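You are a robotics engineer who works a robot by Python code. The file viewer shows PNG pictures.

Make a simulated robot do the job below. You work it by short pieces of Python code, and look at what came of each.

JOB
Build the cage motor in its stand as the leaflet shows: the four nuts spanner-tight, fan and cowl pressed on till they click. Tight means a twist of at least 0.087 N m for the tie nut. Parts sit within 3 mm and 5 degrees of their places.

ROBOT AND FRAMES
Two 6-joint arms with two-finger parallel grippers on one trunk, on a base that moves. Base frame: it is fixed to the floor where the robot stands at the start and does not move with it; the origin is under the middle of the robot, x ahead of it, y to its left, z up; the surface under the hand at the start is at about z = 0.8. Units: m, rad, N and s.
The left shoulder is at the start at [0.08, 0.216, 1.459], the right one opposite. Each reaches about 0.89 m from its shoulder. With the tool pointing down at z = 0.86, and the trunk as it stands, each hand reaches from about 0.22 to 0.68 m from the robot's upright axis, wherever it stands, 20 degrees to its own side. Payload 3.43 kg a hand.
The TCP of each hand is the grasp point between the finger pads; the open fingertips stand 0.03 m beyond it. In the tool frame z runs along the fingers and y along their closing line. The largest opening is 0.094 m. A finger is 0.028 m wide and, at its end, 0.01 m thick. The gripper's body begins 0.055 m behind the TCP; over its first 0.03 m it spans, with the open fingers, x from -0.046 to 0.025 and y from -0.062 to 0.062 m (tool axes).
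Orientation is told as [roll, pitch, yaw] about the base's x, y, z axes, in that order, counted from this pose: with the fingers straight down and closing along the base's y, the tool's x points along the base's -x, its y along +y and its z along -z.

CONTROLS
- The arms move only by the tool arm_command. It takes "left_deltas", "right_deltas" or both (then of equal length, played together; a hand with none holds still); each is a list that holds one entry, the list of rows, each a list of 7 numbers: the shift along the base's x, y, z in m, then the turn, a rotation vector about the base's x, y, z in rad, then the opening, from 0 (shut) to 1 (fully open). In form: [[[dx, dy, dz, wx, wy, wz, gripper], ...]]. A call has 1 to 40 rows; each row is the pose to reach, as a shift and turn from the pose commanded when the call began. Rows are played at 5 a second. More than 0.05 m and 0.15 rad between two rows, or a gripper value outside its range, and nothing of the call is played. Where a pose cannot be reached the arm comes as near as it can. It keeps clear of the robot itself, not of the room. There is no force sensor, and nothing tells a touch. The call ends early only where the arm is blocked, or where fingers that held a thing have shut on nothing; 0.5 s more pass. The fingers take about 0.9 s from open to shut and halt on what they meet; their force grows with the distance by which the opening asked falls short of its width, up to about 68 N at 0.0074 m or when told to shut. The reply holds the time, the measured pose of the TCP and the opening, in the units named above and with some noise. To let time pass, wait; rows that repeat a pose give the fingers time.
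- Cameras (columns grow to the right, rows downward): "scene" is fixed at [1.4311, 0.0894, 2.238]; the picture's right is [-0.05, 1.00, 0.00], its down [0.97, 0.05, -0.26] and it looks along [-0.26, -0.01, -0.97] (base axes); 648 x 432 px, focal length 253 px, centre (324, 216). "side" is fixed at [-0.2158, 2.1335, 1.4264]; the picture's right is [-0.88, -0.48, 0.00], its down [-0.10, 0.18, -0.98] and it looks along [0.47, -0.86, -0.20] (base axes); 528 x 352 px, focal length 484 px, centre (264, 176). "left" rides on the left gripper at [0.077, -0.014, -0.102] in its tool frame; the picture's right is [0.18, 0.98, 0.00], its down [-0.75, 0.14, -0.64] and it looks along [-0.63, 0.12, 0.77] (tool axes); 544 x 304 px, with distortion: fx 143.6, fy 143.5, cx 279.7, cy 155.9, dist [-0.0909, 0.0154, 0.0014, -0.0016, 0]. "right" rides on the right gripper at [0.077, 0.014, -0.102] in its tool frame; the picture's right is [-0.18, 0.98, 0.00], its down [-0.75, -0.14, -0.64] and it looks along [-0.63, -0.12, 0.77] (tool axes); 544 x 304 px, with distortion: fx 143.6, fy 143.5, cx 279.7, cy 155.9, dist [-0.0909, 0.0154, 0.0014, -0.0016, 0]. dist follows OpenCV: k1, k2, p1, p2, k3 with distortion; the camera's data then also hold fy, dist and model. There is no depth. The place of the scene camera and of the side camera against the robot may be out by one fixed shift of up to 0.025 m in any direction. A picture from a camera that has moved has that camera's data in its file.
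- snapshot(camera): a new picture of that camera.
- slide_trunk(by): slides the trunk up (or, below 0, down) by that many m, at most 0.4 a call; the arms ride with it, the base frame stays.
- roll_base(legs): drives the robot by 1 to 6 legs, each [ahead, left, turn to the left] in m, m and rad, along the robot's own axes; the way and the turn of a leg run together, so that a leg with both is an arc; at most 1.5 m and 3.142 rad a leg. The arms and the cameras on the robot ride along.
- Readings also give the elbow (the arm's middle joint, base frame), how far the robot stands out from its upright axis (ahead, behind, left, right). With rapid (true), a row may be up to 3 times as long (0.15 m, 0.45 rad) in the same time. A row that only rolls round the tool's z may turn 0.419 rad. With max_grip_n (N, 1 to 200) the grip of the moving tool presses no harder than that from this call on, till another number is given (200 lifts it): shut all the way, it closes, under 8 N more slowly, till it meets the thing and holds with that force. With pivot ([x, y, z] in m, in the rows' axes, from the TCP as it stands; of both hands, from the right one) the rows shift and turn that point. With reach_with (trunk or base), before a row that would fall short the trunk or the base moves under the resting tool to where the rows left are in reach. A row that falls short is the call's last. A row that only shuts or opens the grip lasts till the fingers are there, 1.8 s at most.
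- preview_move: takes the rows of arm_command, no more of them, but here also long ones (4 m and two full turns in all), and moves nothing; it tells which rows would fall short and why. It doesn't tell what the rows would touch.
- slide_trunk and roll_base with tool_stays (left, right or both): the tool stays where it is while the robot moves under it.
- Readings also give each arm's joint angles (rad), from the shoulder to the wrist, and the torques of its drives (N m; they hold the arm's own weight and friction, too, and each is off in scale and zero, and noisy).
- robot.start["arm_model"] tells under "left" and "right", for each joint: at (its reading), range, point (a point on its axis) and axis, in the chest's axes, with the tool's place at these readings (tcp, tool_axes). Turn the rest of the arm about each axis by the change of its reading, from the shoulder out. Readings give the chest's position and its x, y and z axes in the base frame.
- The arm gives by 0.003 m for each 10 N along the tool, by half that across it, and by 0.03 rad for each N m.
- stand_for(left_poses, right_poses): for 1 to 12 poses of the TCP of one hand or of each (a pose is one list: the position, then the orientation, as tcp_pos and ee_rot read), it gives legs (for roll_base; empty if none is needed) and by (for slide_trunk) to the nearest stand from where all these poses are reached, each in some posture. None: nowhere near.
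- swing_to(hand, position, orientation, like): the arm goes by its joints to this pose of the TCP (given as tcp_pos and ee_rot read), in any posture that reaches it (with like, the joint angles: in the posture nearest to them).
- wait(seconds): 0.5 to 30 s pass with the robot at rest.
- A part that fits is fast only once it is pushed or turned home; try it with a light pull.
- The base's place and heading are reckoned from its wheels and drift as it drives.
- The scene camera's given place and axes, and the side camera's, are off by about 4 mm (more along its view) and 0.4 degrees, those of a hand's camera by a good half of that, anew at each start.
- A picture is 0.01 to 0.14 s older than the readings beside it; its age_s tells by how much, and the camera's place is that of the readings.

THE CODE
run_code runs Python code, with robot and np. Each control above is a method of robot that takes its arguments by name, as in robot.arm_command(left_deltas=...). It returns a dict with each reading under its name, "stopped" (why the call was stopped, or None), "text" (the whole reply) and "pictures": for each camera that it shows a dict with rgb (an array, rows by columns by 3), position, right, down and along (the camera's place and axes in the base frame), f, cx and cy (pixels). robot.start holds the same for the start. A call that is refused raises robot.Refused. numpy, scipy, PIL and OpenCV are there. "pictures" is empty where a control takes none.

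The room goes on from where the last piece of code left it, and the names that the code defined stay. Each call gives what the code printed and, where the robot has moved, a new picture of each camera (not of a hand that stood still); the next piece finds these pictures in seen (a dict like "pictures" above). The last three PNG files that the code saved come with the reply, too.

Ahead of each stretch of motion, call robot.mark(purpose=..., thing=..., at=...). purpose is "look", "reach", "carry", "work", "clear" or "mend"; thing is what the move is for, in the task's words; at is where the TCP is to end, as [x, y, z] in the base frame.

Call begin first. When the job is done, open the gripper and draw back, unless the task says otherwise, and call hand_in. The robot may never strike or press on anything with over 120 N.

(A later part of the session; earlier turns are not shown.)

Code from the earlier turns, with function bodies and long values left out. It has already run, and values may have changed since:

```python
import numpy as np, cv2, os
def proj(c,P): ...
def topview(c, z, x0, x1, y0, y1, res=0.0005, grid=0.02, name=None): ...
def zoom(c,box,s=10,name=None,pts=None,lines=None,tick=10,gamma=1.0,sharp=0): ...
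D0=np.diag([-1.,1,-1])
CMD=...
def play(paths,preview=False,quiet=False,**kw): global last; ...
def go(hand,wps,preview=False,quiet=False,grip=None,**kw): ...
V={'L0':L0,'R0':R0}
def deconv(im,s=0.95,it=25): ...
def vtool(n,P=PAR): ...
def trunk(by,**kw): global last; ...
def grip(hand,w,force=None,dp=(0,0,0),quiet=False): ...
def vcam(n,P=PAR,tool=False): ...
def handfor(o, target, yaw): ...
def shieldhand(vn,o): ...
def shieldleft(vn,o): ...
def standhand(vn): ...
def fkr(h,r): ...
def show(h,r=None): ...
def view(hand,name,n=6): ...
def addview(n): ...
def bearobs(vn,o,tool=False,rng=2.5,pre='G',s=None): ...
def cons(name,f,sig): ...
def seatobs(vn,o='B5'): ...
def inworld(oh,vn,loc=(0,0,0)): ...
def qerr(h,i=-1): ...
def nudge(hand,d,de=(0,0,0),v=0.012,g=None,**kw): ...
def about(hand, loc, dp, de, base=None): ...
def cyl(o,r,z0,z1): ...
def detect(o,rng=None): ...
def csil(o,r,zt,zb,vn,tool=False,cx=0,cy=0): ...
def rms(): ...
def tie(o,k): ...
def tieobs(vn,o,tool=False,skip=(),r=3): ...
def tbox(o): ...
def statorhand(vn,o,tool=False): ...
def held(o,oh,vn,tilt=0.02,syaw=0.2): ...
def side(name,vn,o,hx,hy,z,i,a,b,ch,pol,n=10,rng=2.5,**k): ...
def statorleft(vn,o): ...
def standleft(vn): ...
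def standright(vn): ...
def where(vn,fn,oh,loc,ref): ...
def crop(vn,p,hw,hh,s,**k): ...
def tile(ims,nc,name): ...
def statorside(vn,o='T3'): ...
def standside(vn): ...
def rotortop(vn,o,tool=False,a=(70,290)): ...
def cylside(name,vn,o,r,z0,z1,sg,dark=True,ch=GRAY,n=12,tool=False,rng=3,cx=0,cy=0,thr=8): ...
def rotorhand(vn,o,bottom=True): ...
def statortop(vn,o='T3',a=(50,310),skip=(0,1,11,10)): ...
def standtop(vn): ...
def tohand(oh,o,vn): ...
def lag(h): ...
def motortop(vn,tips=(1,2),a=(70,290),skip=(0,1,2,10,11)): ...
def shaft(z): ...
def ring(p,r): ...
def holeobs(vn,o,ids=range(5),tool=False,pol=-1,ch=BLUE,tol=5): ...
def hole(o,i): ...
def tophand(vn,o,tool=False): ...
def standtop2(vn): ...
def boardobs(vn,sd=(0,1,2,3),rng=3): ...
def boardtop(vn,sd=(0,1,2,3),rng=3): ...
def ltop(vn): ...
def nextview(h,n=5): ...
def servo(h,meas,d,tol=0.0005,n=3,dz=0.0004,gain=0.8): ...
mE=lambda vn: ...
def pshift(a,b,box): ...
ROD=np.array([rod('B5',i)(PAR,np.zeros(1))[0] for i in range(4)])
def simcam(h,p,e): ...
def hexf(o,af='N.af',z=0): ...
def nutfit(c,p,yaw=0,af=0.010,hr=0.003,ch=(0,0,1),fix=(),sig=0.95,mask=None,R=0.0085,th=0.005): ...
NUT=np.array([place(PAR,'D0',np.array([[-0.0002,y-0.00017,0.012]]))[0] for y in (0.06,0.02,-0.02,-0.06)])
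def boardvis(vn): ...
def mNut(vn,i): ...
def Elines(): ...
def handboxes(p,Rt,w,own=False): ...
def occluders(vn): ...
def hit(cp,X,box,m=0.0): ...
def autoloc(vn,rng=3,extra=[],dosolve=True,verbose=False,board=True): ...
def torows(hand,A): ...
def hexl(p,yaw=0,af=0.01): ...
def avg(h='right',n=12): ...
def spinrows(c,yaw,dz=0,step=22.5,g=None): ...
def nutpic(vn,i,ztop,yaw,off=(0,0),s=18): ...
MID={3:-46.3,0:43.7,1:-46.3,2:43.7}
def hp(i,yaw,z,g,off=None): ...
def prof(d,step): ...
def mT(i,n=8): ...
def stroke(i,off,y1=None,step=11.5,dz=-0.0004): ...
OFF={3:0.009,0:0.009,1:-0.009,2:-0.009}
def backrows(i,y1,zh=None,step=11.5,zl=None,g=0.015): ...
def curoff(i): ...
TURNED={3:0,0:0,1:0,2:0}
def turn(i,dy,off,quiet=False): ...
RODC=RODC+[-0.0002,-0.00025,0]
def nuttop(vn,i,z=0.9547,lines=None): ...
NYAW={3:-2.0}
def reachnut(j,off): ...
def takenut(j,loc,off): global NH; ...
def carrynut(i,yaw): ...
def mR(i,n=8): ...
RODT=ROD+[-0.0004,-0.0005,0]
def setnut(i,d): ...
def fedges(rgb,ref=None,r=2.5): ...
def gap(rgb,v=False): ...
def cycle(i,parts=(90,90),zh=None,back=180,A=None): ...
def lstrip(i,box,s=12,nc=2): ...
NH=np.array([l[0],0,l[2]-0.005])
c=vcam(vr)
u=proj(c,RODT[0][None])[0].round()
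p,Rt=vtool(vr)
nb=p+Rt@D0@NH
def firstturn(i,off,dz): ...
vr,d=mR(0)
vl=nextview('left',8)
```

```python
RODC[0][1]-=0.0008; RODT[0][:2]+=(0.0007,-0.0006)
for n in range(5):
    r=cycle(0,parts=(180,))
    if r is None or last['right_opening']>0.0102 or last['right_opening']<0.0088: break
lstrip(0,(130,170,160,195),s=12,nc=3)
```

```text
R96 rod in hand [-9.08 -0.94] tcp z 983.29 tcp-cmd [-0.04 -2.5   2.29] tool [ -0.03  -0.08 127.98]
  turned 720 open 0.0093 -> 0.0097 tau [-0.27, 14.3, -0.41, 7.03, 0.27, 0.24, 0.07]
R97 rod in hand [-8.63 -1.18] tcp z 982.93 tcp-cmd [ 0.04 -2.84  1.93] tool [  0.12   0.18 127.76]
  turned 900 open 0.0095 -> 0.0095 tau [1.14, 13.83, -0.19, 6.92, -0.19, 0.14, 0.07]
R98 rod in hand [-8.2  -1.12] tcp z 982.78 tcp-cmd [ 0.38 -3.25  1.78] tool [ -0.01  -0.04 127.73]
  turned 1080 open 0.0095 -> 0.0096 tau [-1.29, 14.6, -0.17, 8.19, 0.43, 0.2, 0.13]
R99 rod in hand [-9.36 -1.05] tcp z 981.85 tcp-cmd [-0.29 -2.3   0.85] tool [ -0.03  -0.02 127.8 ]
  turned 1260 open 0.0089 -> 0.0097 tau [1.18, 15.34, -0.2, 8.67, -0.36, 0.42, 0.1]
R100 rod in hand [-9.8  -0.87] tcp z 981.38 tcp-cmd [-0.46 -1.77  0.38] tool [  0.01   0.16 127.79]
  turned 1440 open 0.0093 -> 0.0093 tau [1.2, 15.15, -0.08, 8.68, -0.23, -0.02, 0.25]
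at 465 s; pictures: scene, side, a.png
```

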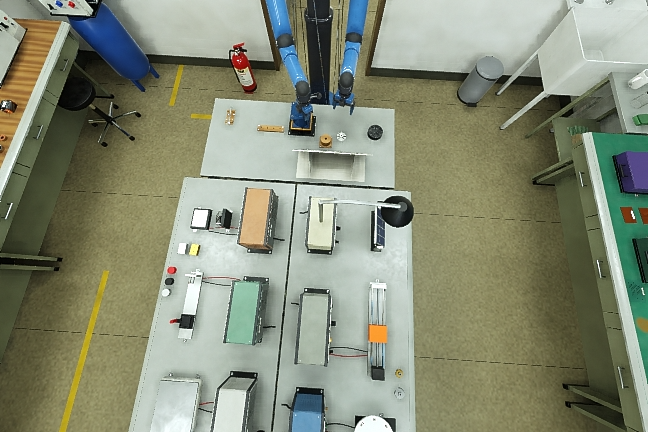

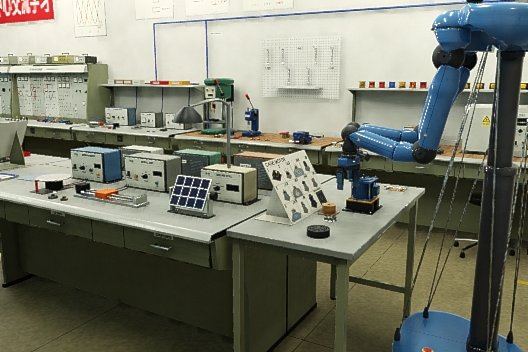

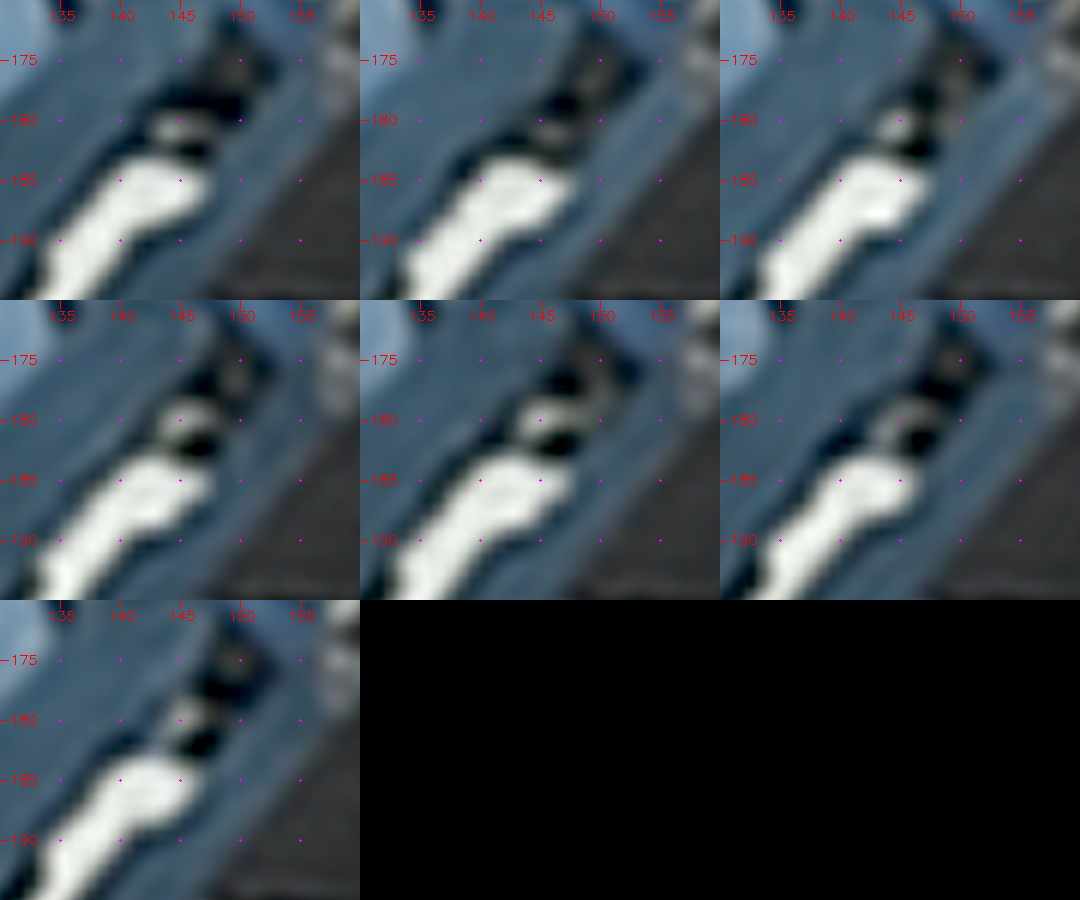

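```python
for n in range(3):
    r=cycle(0,parts=(30,75,75) if n==0 else (90,90))
    if r is not False: break
```

```text
R101 rod in hand [-10.27   0.31] tcp z 982.18 tcp-cmd [ 0.36 -0.65  1.18] tool [  0.34  -0.03 127.76]
  turned 1470 open 0.0097 -> 0.0111 tau [-0.36, 14.76, -0.1, 7.55, -0.07, 0.19, -0.01]
SEATED? 0.0111
at 473 s; pictures: scene, right, side
```

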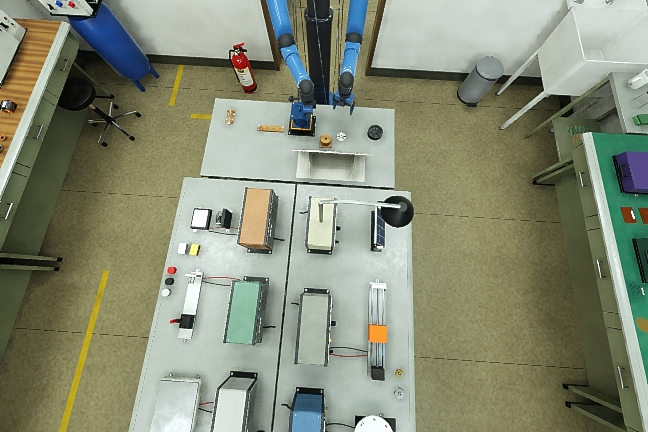

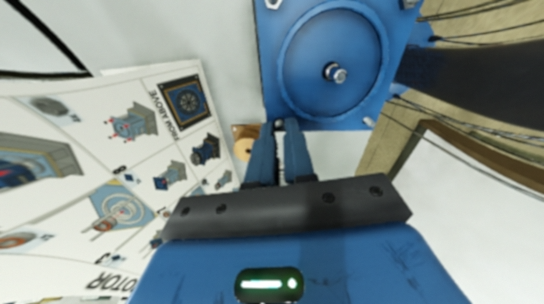

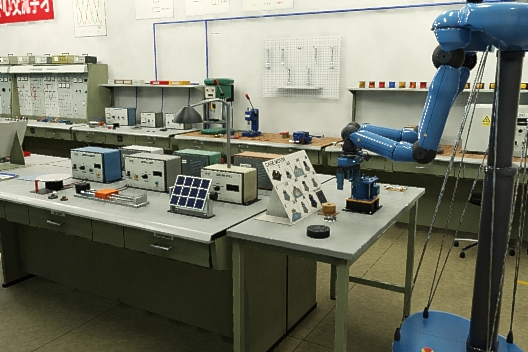

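```python
NYAW[0]=7.7
robot.mark(purpose='clear',thing='nut',at=[0.511,-0.028,1.0])
grip('right',0.017)
c=CMD['right']; go('right',[(c['p']+[0,0,0.008],None,None),(c['p']+[0,0,0.021],(0,0,88),0.022)],v=0.06,blend=0.003)
vr,loc=mT(0,24); NV0=vr; vl=nextview('left',24); autoloc(vl); print(vl)
c=dict(vcam(vl)); c['rgb']=deconv(V[vl]['rgb'],it=20)
tile([nuttop(vr,0),zoom(c,(138,168,162,192),20,gamma=0.8,tick=5,lines=[hexl(np.r_[RODT[0][:2],z],7.7) for z in (0.9497,0.9547)])],2,'b.png')
vr,loc=reachnut(3,OFF[1])
crop(vr,NUT[3],50,35,10,name='a.png',sharp=0.5);
```

```text
t 474.2 right cmd [ 0.5112 -0.0278  0.9809] [ 0.   0.  97.7] | d [-0.4 -1.1  2.3] dfk [-0.1 -0.7  2. ] drot [ 0.  -0.  -0.3] open 0.0151 tau [-0.1, 13.91, -0.31, 6.69, 0.03, -0.11, 0.08]
t 475.4 right cmd [ 0.5112 -0.0278  1.0019] [ 0.  0. 88.] | d [-1.7  1.6  1.4] dfk [-1.1  1.   1.7] drot [ 0.08 -0.21  0.01] open 0.0213 tau [-0.43, 13.58, -0.26, 7.21, 0.02, -0.27, 0.07]
R102 rod in hand [-10.41  -3.01] tcp z 1002.7 tcp-cmd [-0.42 -1.17  0.78] tool [-0.23 -0.01 88.14]
L74
t 479.5 right cmd [ 0.4942 -0.3411  0.856 ] [ 0.   0.  -1.3] | d [-1.3  2.3  1.2] dfk [0.1 3.2 0.1] drot [-0.13  0.15 -0.04] open 0.0213 tau [0.28, 11.47, -0.22, 6.91, 0.07, -0.27, 0.03]
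R103 nut [ 502.7  -341.48  823.01] yaw 1.1 hr 3.15 in hand [  8.81  -2.36 -34.36] tool [-0.15  0.11 -1.33]
t 480.6 right cmd [ 0.4941 -0.3425  0.8462] [ 0.   0.  -1.3] | d [-0.3 -0.5  0.6] dfk [-0.2  0.7  1. ] drot [-0.18 -0.01 -0.03] open 0.0213 tau [0.12, 11.44, -0.27, 6.64, 0.03, -0.15, 0.03]
R104 nut [ 502.78 -341.48  823.01] yaw 1.7 hr 3.21 in hand [ 10.01   0.98 -25.16] tool [-0.12 -0.   -1.34]
at 481 s; pictures: scene, right, side, b.png, a.png
```

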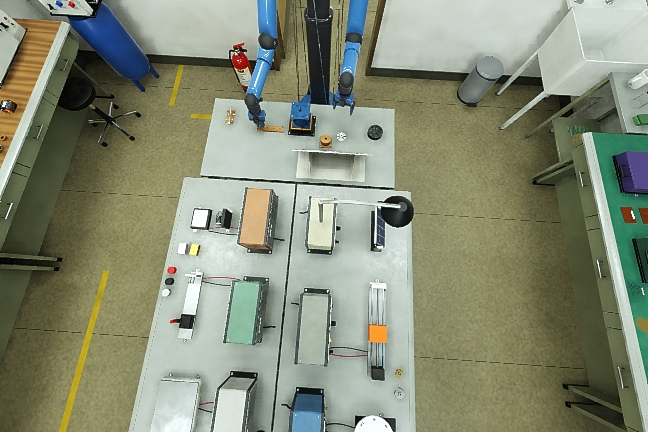

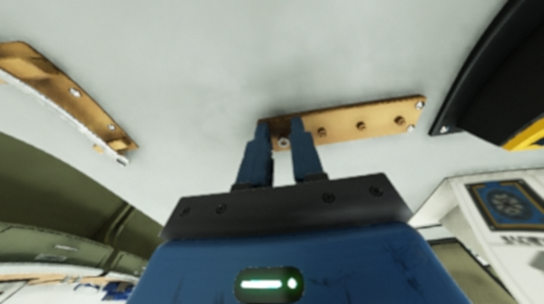

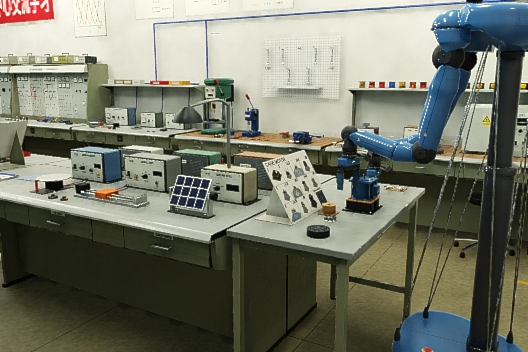

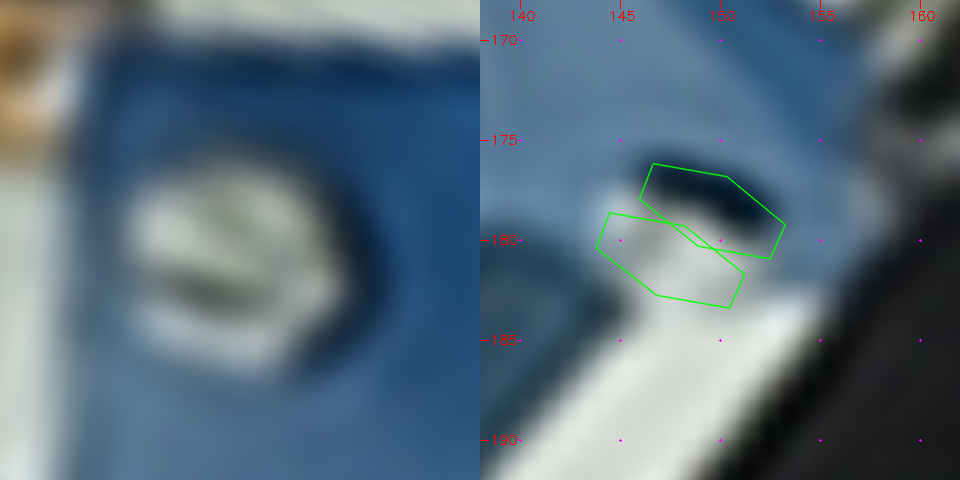

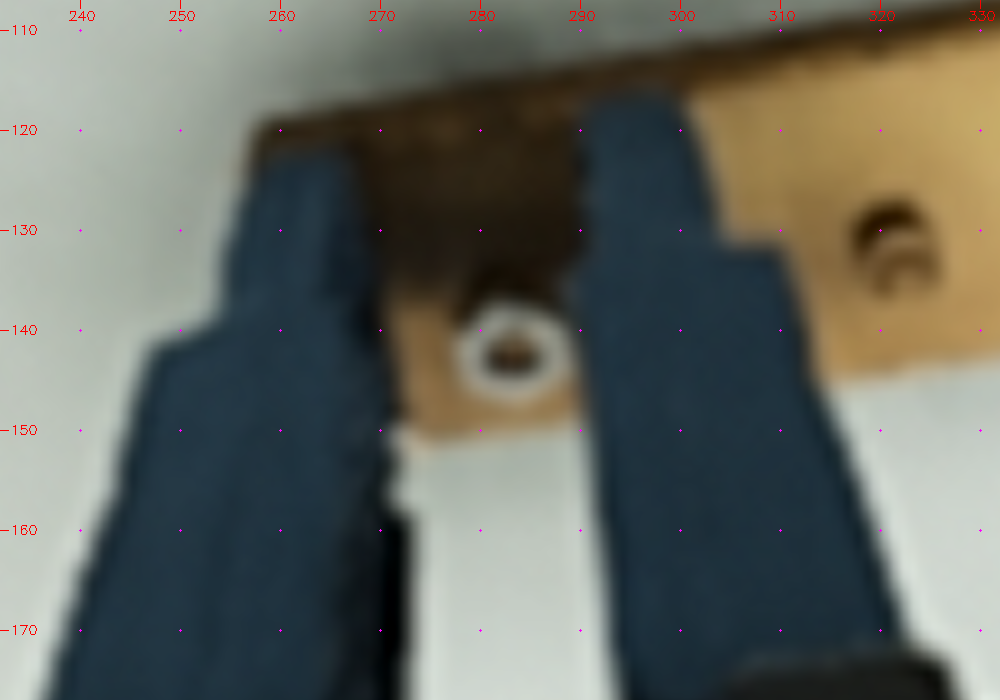

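```python
grip('right',0,force=22,dp=(0.0005,0.0005,-0.0013))
vr=nextview('right',16); boardvis(vr); p,Rt=vtool(vr); l=(Rt@D0).T@(NUT[3]-p); g=gap(V[vr]['rgb']); print(vr,'held at',(l*1000).round(2),g)
NH=np.array([l[0],0,l[2]-0.005])
c=vcam(vr,tool='H'); c['rgb']=np.clip(deconv(c['rgb'],it=15).astype(float)*2,0,255).astype(np.uint8)
tile([zoom(c,(266,126,296,156),18,gamma=0.7,tick=5,lines=L) for L in (None,[hexl(NH+[0,0,.005]),ring(NH+[0,0,.005],.003)])],2,'a.png')
RODT[1][:2]=ROD[1][:2]+(-0.0004,-0.0002); RODC[1][:2]=ROD[1][:2]+(-0.0014,0.0008)
if 9.5<g<10.9 and 0.007<NH[0]<0.0112:
    carrynut(1,MID[1]+84); vr,d=mR(1,12)
    vl=nextview('left',16); autoloc(vl); p,Rt=vtool(vr); nb=p+Rt@D0@NH
    c=vcam(vl); c['rgb']=deconv(c['rgb'],it=15)
    tile([zoom(c,(60,115,120,165),10,gamma=0.7,lines=L) for L in (None,[ring(RODT[1],.003),hexl(nb,37.7),hexl(nb+[0,0,.005],37.7)])],2,'b.png')
    zoom(vcam(vr),(205,70,375,190),6,'c.png',sharp=0.5,lines=Elines(),gamma=0.8)
```

```text
t 481.8 right cmd [ 0.4946 -0.342   0.8449] [ 0.   0.  -1.3] | d [0.6 0.3 1.2] dfk [0.6 0.4 1.5] drot [-0.24  0.18 -0.12] open 0.0092 tau [0.42, 12.69, -0.2, 6.55, 0.01, -0.15, 0.0]
R105 held at [  8.56  -0.55 -24.35] 10.519879081640859
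20 min z past plate edge 1.0134561085509097
t 486.3 right cmd [ 0.4177 -0.0405  0.9948] [ 0.   0.  37.7] | d [0.2 1.5 2.5] dfk [0.1 1.9 2.6] drot [ 0.   -0.02  0.06] open 0.0091 tau [-0.13, 9.72, -0.08, 6.75, 0.09, -0.13, 0.09]
R106 nut bottom - rod tip [-1.08  1.32  8.21] tcp-cmd [-0.09  0.21  4.19] tool [ 0.17 -0.15 37.71]
at 486 s; pictures: scene, right, side, a.png, b.png, c.png
```

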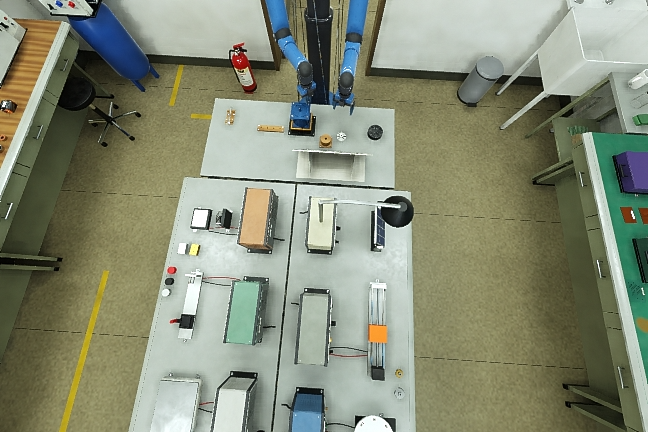

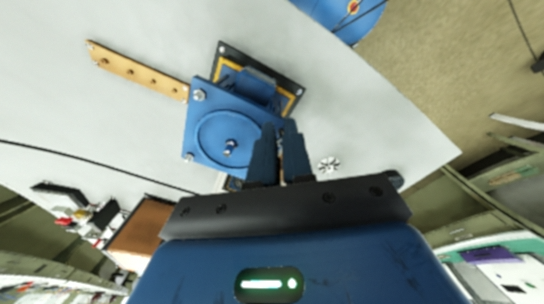

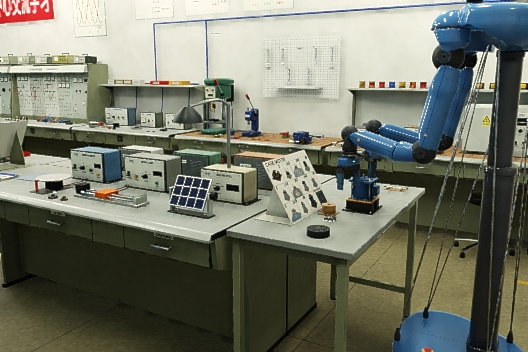

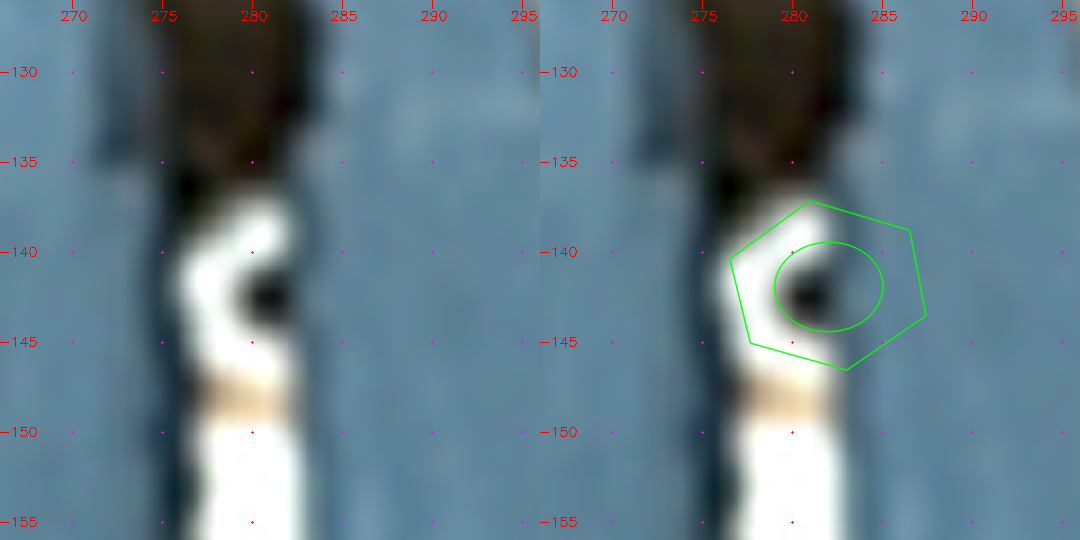

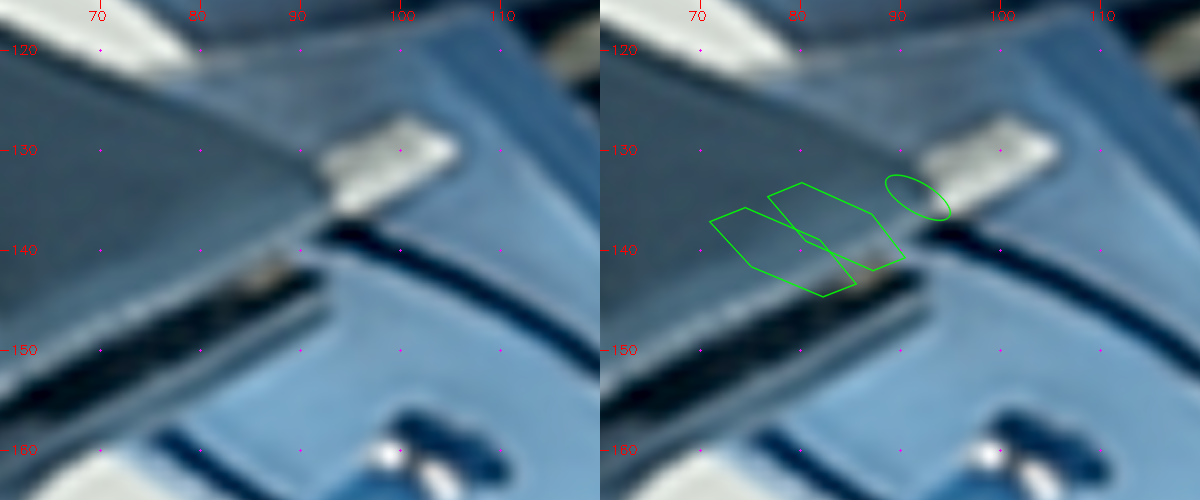

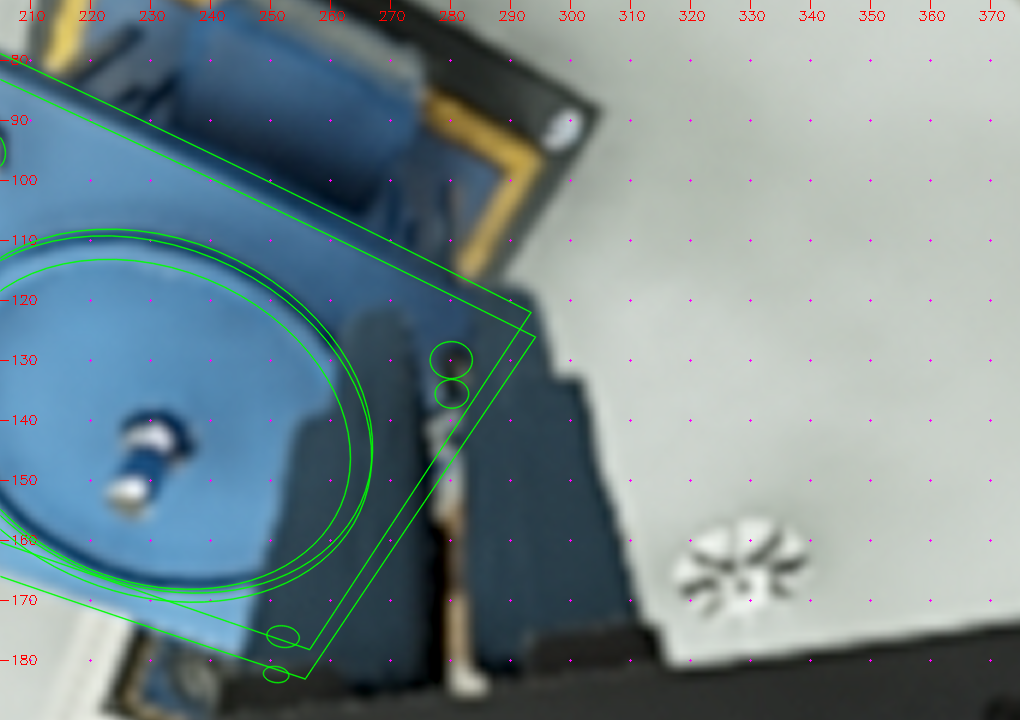

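```python
NH[0]=0.0088; d=d+[0.0002,0.00015,-0.0022]
vr,d=setnut(1,d)
vl=nextview('left',16); autoloc(vl); p,Rt=vtool(vr); nb=p+Rt@D0@NH
c=vcam(vl); c['rgb']=deconv(c['rgb'],it=15)
tile([zoom(c,(65,110,125,160),10,gamma=0.7,lines=L) for L in (None,[ring(RODT[1],.003),hexl(nb,37.7),hexl(nb+[0,0,.005],37.7)])],2,'b.png')
crop(vr,ROD[1],30,25,16,name='a.png',sharp=0.5,gamma=0.6);
```

```text
t 487.5 right cmd [ 0.4183 -0.0416  0.99  ] [ 0.   0.  37.7] | d [ 1.9 -0.2  2.1] dfk [ 1.7 -0.2  2.4] drot [ 0.08 -0.16  0.  ] open 0.0091 tau [0.1, 8.76, -0.22, 7.1, 0.04, -0.18, 0.0]
R107 nut bottom - rod tip [ 0.4  -1.71  2.77] tcp-cmd [ 0.56 -1.97  3.54] tool [ 0.2  -0.24 37.69]
t 488.2 right cmd [ 0.418  -0.0405  0.9895] [ 0.   0.  37.7] | d [-0.6  0.5  0.6] dfk [-0.7 -0.3  0.2] drot [-0.05  0.09  0.  ] open 0.0091 tau [0.43, 9.66, -0.18, 6.85, 0.07, -0.27, 0.0]
R108 nut bottom - rod tip [-0.69 -0.32  0.98] tcp-cmd [-0.21 -1.59  2.27] tool [ 0.23 -0.1  37.75]
t 489.3 right cmd [ 0.4182 -0.0404  0.9845] [ 0.   0.  37.7] | d [-0.   0.6  1.5] dfk [-1.  -0.6  1.2] drot [-0.05  0.1   0.  ] open 0.0091 tau [-0.23, 8.84, -0.21, 7.08, 0.07, -0.15, 0.1]
R109 nut bottom - rod tip [-0.83 -0.49 -3.09] tcp-cmd [-0.56 -1.87  3.18] tool [ 0.26 -0.12 37.76]
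t 490.3 right cmd [ 0.4182 -0.0404  0.9798] [ 0.   0.  37.7] | d [0.3 0.1 0.2] dfk [-0.   0.   0.7] drot [-0.09 -0.05 -0.03] open 0.0091 tau [-0.93, 9.84, -0.31, 7.62, 0.24, -0.19, 0.06]
R110 nut bottom - rod tip [-0.18 -0.1  -8.33] tcp-cmd [ 0.09 -1.45  2.66] tool [ 0.23 -0.07 37.69]
at 490 s; pictures: scene, right, side, b.png, a.png
```

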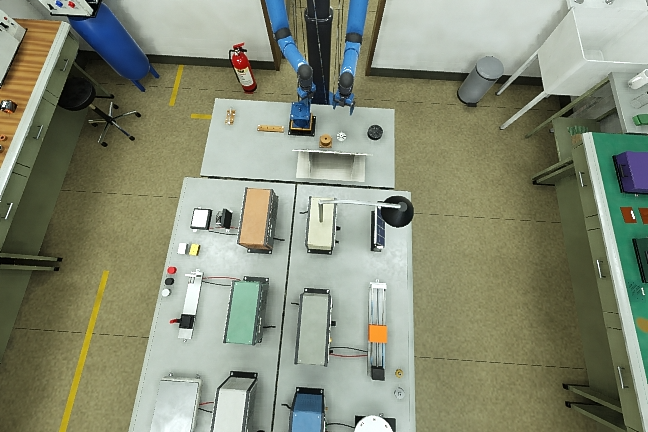

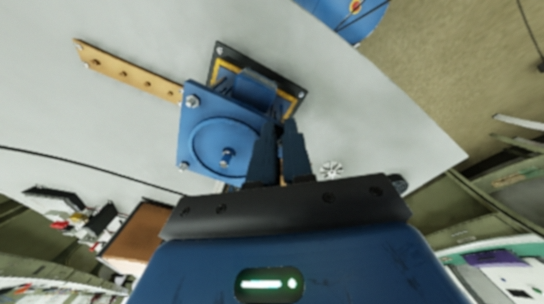

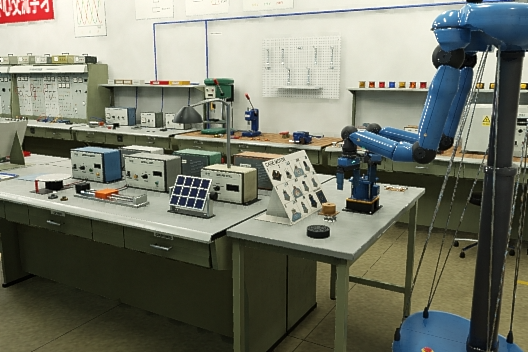

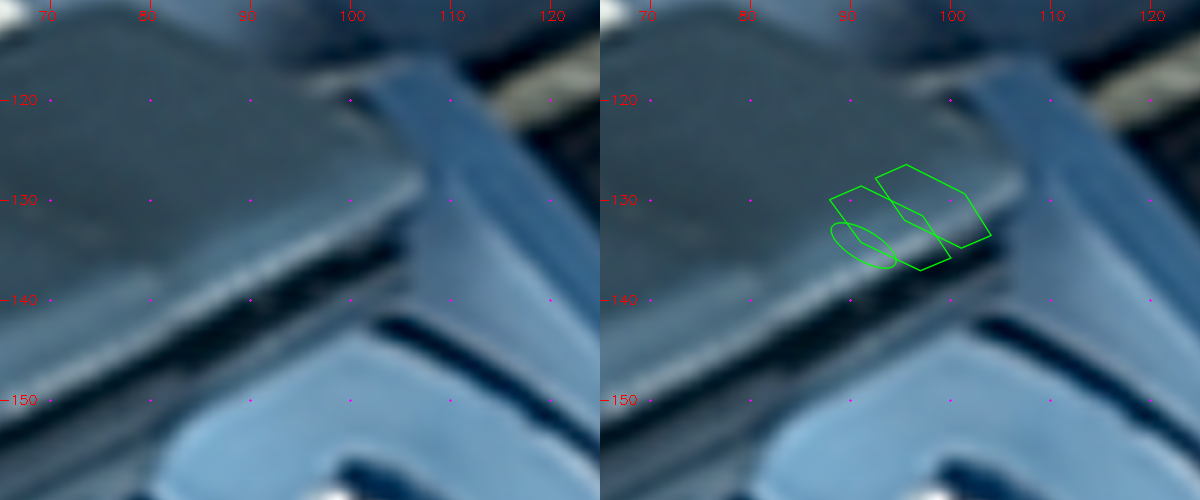

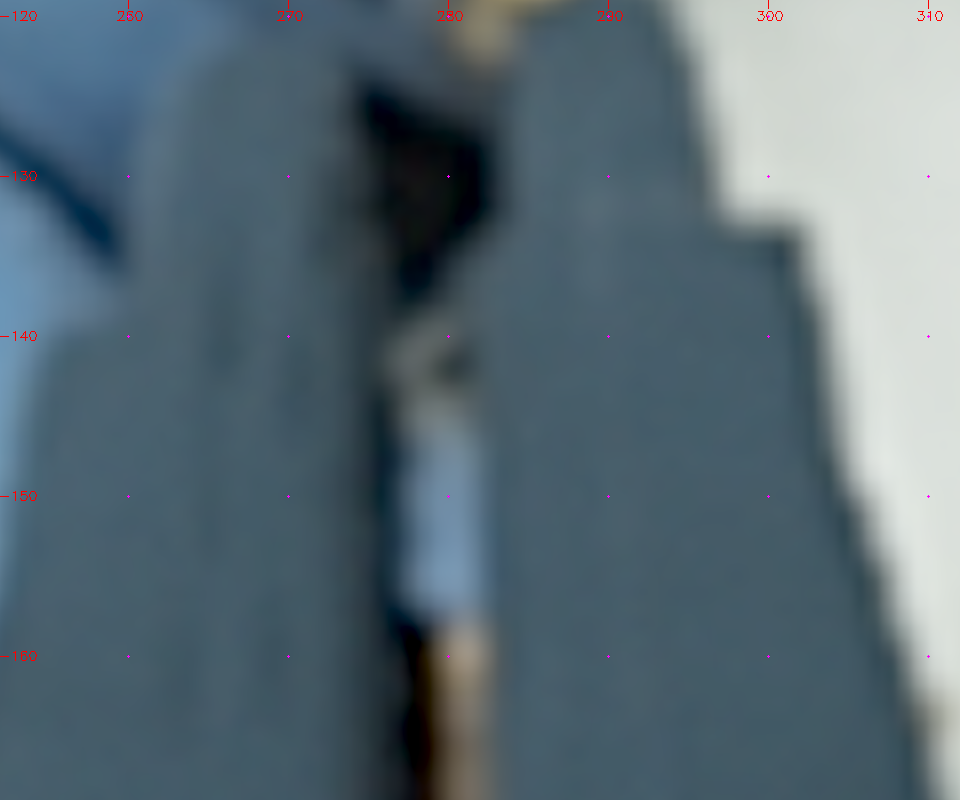

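```python
RODC[1][:2]=(0.4252,-0.0353)
c=CMD['right']
r=play({'right':np.array([hp(1,37.7-180*t,0.979,0,-0.0088) for t in prof(180,11)])},preview=True)
assert 'every row' in r['text']
robot.mark(purpose='work',thing='nut',at=[float(x) for x in hp(1,-142.3,0.981,0)[:3]])
firstturn(1,-0.0088,-0.0012); vr,d=mR(1)
for n in range(3):
    r=cycle(1,parts=(180,))
    if r is None or last['right_opening']>0.0102 or last['right_opening']<0.0088: break
```

```text
18 every row is in reach
t 494.5 right cmd [ 0.4322 -0.0299  0.9781] [   0.     0.  -142.3] | d [-0.7 -1.1  2.1] dfk [-2.3 -1.3  2.2] drot [ 0.06  0.17 -0.  ] open 0.009 tau [-0.83, 11.56, -0.17, 7.69, 0.28, 0.94, 0.24]
R111 nut bottom - rod tip [-1.52  0.03 -8.65] tcp-cmd [-1.24 -0.99  4.04] tool [  -0.16   -0.03 -142.11]
R112 rod in hand [ 8.84 -0.39] tcp z 983.51 tcp-cmd [-0.3  -1.24  2.51] tool [ 0.5  -0.1  37.83]
  turned 360 open 0.0096 -> 0.0091 tau [0.01, 12.77, -0.32, 9.12, -0.02, 0.81, 0.1]
R113 rod in hand [ 8.14 -0.42] tcp z 984.61 tcp-cmd [ 0.07 -0.67  3.61] tool [ 0.11 -0.21 37.75]
  turned 540 open 0.0096 -> 0.0097 tau [-0.7, 12.62, -0.25, 8.38, 0.47, 1.01, 0.09]
R114 rod in hand [8.11 0.05] tcp z 983.73 tcp-cmd [ 0.39 -1.01  2.73] tool [ 0.1  -0.18 37.75]
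  turned 720 open 0.01 -> 0.01 tau [0.91, 11.88, -0.46, 8.02, -0.3, 0.23, 0.07]
at 524 s; pictures: scene, right, side
```

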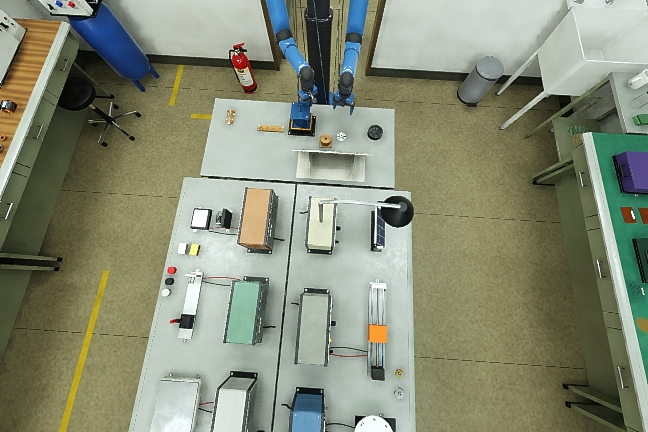

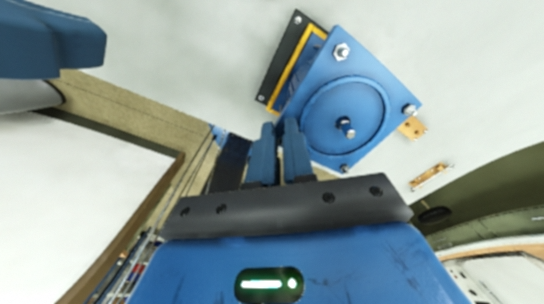

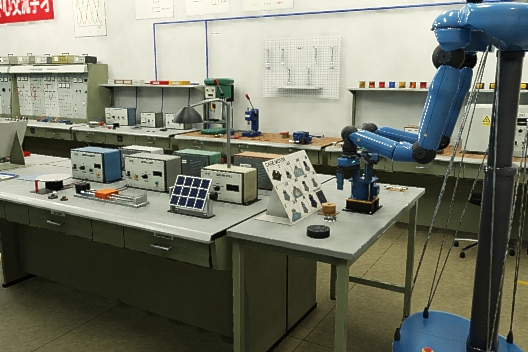

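```python
ZL=0.9798; RODC[1][0]-=0.0003
for n in range(6):
    r=cycle(1,parts=(180,) if TURNED[1]<1080 else (90,90))
    if r is None or last['right_opening']>0.0102 or last['right_opening']<0.0088 or (r and TURNED[1]>1080): break
lstrip(1,(80,120,115,145),s=10,nc=3)
```

```text
R115 rod in hand [8.7  0.49] tcp z 982.89 tcp-cmd [ 0.68 -1.64  3.09] tool [ 0.18  0.21 37.87]
  turned 900 open 0.009 -> 0.0092 tau [-0.31, 11.53, 0.0, 7.16, 0.26, 0.36, 0.09]
R116 rod in hand [8.15 0.15] tcp z 983.0 tcp-cmd [ 0.81 -1.15  3.2 ] tool [ 0.31 -0.09 37.73]
  turned 1080 open 0.0092 -> 0.0092 tau [0.32, 10.97, -0.08, 7.14, -0.03, 0.26, 0.08]
R117 rod in hand [9.61 0.06] tcp z 982.23 tcp-cmd [-0.36 -1.89  2.43] tool [ 0.12  0.09 37.97]
  turned 1170 open 0.0097 -> 0.0097 tau [-1.0, 9.23, -0.14, 7.53, 0.83, -0.47, 0.08]
  turned 1260 open 0.0097 -> 0.0097 tau [-0.98, 12.69, 0.02, 7.83, 0.44, 0.59, 0.12]
R118 rod in hand [8.84 0.38] tcp z 983.65 tcp-cmd [ 0.43 -1.74  3.85] tool [ 0.3  -0.01 37.68]
  turned 1350 open 0.0094 -> 0.009 tau [-0.77, 10.02, -0.26, 6.84, 0.48, 0.12, 0.1]
  turned 1440 open 0.0094 -> 0.009 tau [-1.51, 10.47, -0.12, 6.87, 0.55, 0.18, 0.23]
R119 rod in hand [8.4  0.11] tcp z 983.08 tcp-cmd [ 0.53 -1.24  3.28] tool [ 0.2  -0.14 37.65]
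  turned 1530 open 0.0093 -> 0.0104 tau [-0.71, 9.94, -0.15, 6.95, 0.37, -0.13, 0.02]
SEATED? 0.0104
at 575 s; pictures: scene, right, side, a.png
```

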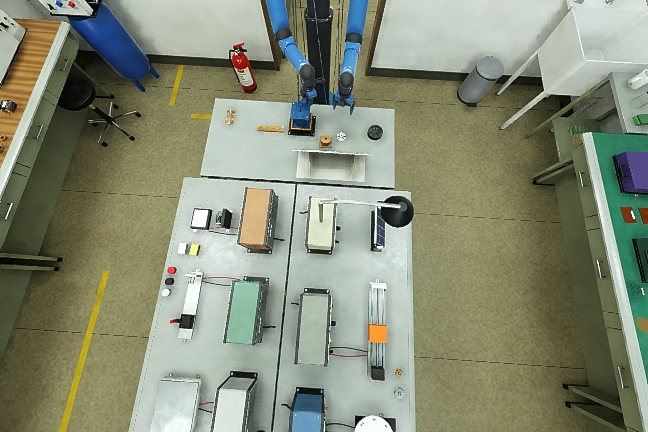

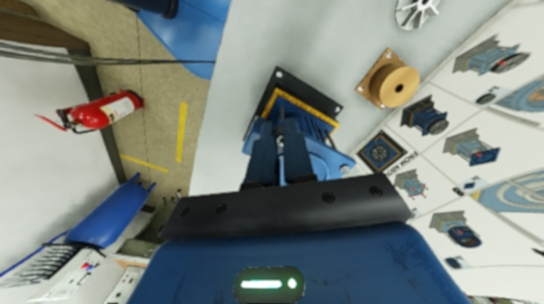

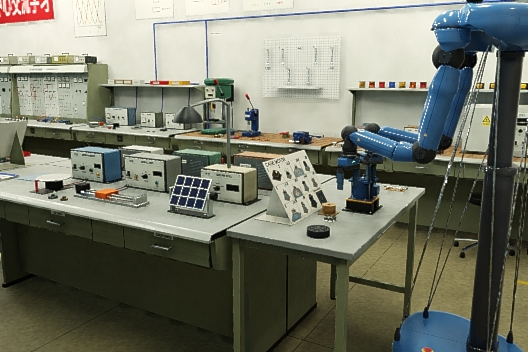

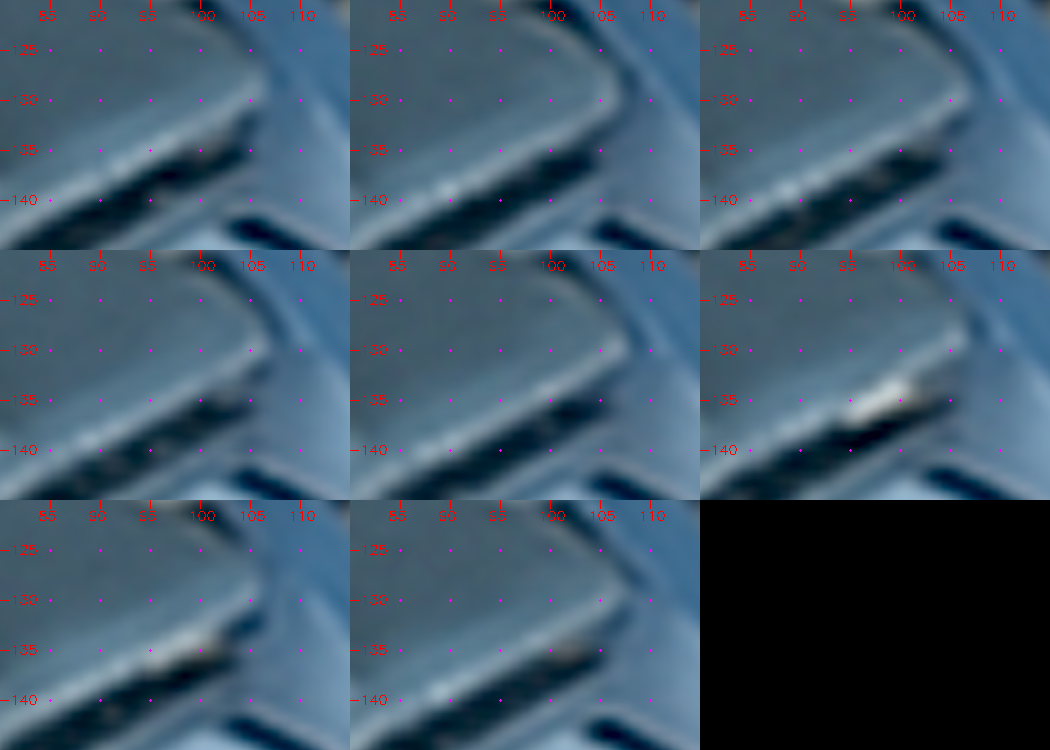

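```python
SP=np.array([0.427,-0.55,0.822]); L=[]
for vn in V:
    if vn[0]=='R' and 'T' in V[vn]:
        c=vcam(vn); u=proj(c,np.array([SP+[-.075,0,0],SP+[.075,0,0],SP,SP+[0,.001,0],SP+[.001,0,0]]))
        if (u[:,0]>3).all() and (u[:,0]<540).all() and (u[:,1]>3).all() and (u[:,1]<300).all():
            a=abs(np.cross(u[3]-u[2],u[4]-u[2])); L.append((a,vn,u[2].round(0),c['position'].round(3)))
L.sort(key=lambda x:-x[0])
for l in L[:16]: print(l)
ims=[]
for a,vn,u,p in L[:8]:
    c=vcam(vn); c['rgb']=deconv(c['rgb'],it=12); ims.append(topview(c,0.822,0.345,0.51,-0.58,-0.52,res=0.00025,grid=0.02)[:660,:240])
tile(ims,4,'a.png')
```

```text
(np.float64(0.7496876387611986), 'R22', array([211.,  89.]), array([ 0.402, -0.465,  0.993]))
(np.float64(0.575898849485302), 'R20', array([216.,  81.]), array([ 0.402, -0.46 ,  1.026]))
(np.float64(0.24296480157771863), 'R0', array([174., 100.]), array([ 0.382, -0.334,  1.094]))
(np.float64(0.1929366308341876), 'R56', array([ 79., 123.]), array([ 0.453, -0.107,  1.076]))
(np.float64(0.18934964130024712), 'R26', array([155., 105.]), array([ 0.378, -0.269,  1.113]))
(np.float64(0.18880070341291738), 'R33', array([155., 105.]), array([ 0.379, -0.269,  1.113]))
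(np.float64(0.18841782978889618), 'R28', array([155., 105.]), array([ 0.379, -0.269,  1.114]))
(np.float64(0.1882160989699514), 'R29', array([155., 105.]), array([ 0.378, -0.269,  1.113]))
(np.float64(0.18787336691494674), 'R27', array([156., 105.]), array([ 0.378, -0.269,  1.113]))
(np.float64(0.18737557088950038), 'R34', array([155., 105.]), array([ 0.378, -0.268,  1.114]))
(np.float64(0.18712753264698379), 'R30', array([156., 105.]), array([ 0.378, -0.268,  1.114]))
(np.float64(0.18689306076007553), 'R32', array([156., 105.]), array([ 0.378, -0.268,  1.114]))
(np.float64(0.1866619708736057), 'R31', array([156., 105.]), array([ 0.378, -0.268,  1.114]))
(np.float64(0.06793890822068413), 'R47', array([406., 176.]), array([ 0.58 , -0.1  ,  1.083]))
(np.float64(0.061520084245629526), 'R58', array([393., 185.]), array([ 0.569, -0.099,  1.074]))
(np.float64(0.06121816939531072), 'R53', array([392., 185.]), array([ 0.568, -0.098,  1.074]))
at 575 s; pictures: a.png
```

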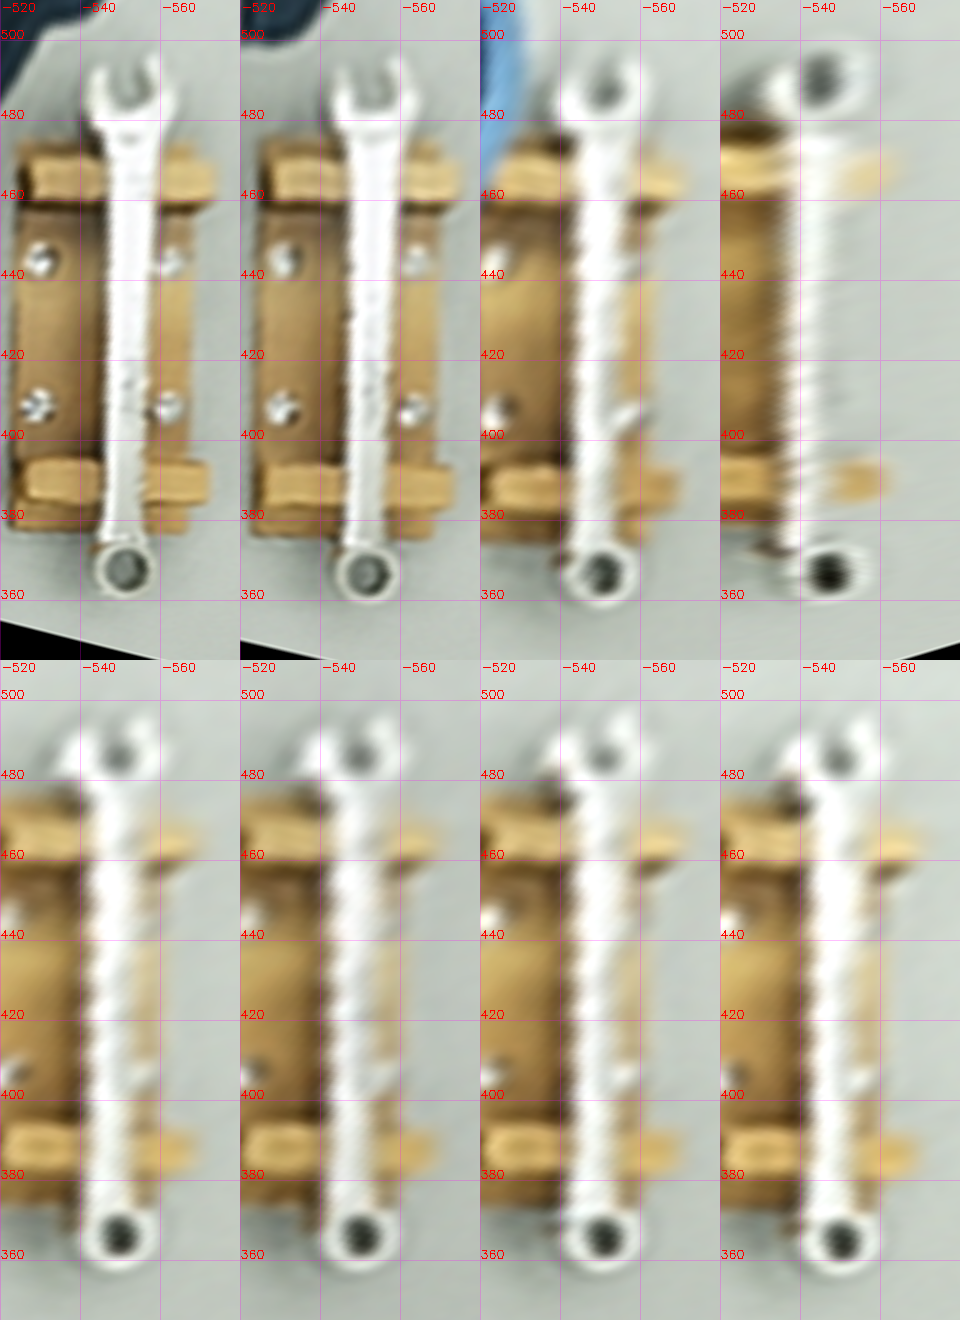

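```python
def rectview(c,p,hw,hh,res,up=(0,0,1)):
    a=np.array(p)-c['position']; a/=np.linalg.norm(a); r=np.cross(a,up); r/=np.linalg.norm(r); dn=np.cross(a,r)
    X,Y=np.meshgrid(np.arange(-hw,hw,res),np.arange(-hh,hh,res)); u=proj(c,np.array(p)+X[...,None]*r+Y[...,None]*dn).astype(np.float32)
    return cv2.remap(c['rgb'],u[...,0],u[...,1],cv2.INTER_CUBIC)
ims=[]
for vn in ['R22','R104','R86','R56','R45']:
    c=vcam(vn); c['rgb']=deconv(c['rgb'],it=15); ims.append((255*(rectview(c,SP-[0,0,.003],0.08,0.022,0.00014)/255.)**1.6).astype(np.uint8))
tile(ims,1,'a.png')
c=vcam('R22'); c['rgb']=deconv(c['rgb'],it=25); c2=vcam('R20'); c2['rgb']=deconv(c2['rgb'],it=25)
tile([(255*(topview(k,0.822,x-.016,x+.016,-0.568,-0.536,res=0.00007,grid=0)[:450,:450]/255.)**1.8).astype(np.uint8) for k in (c,c2) for x in (0.368,0.484)],2,'b.png')
```

```text
at 575 s; pictures: a.png, b.png
```

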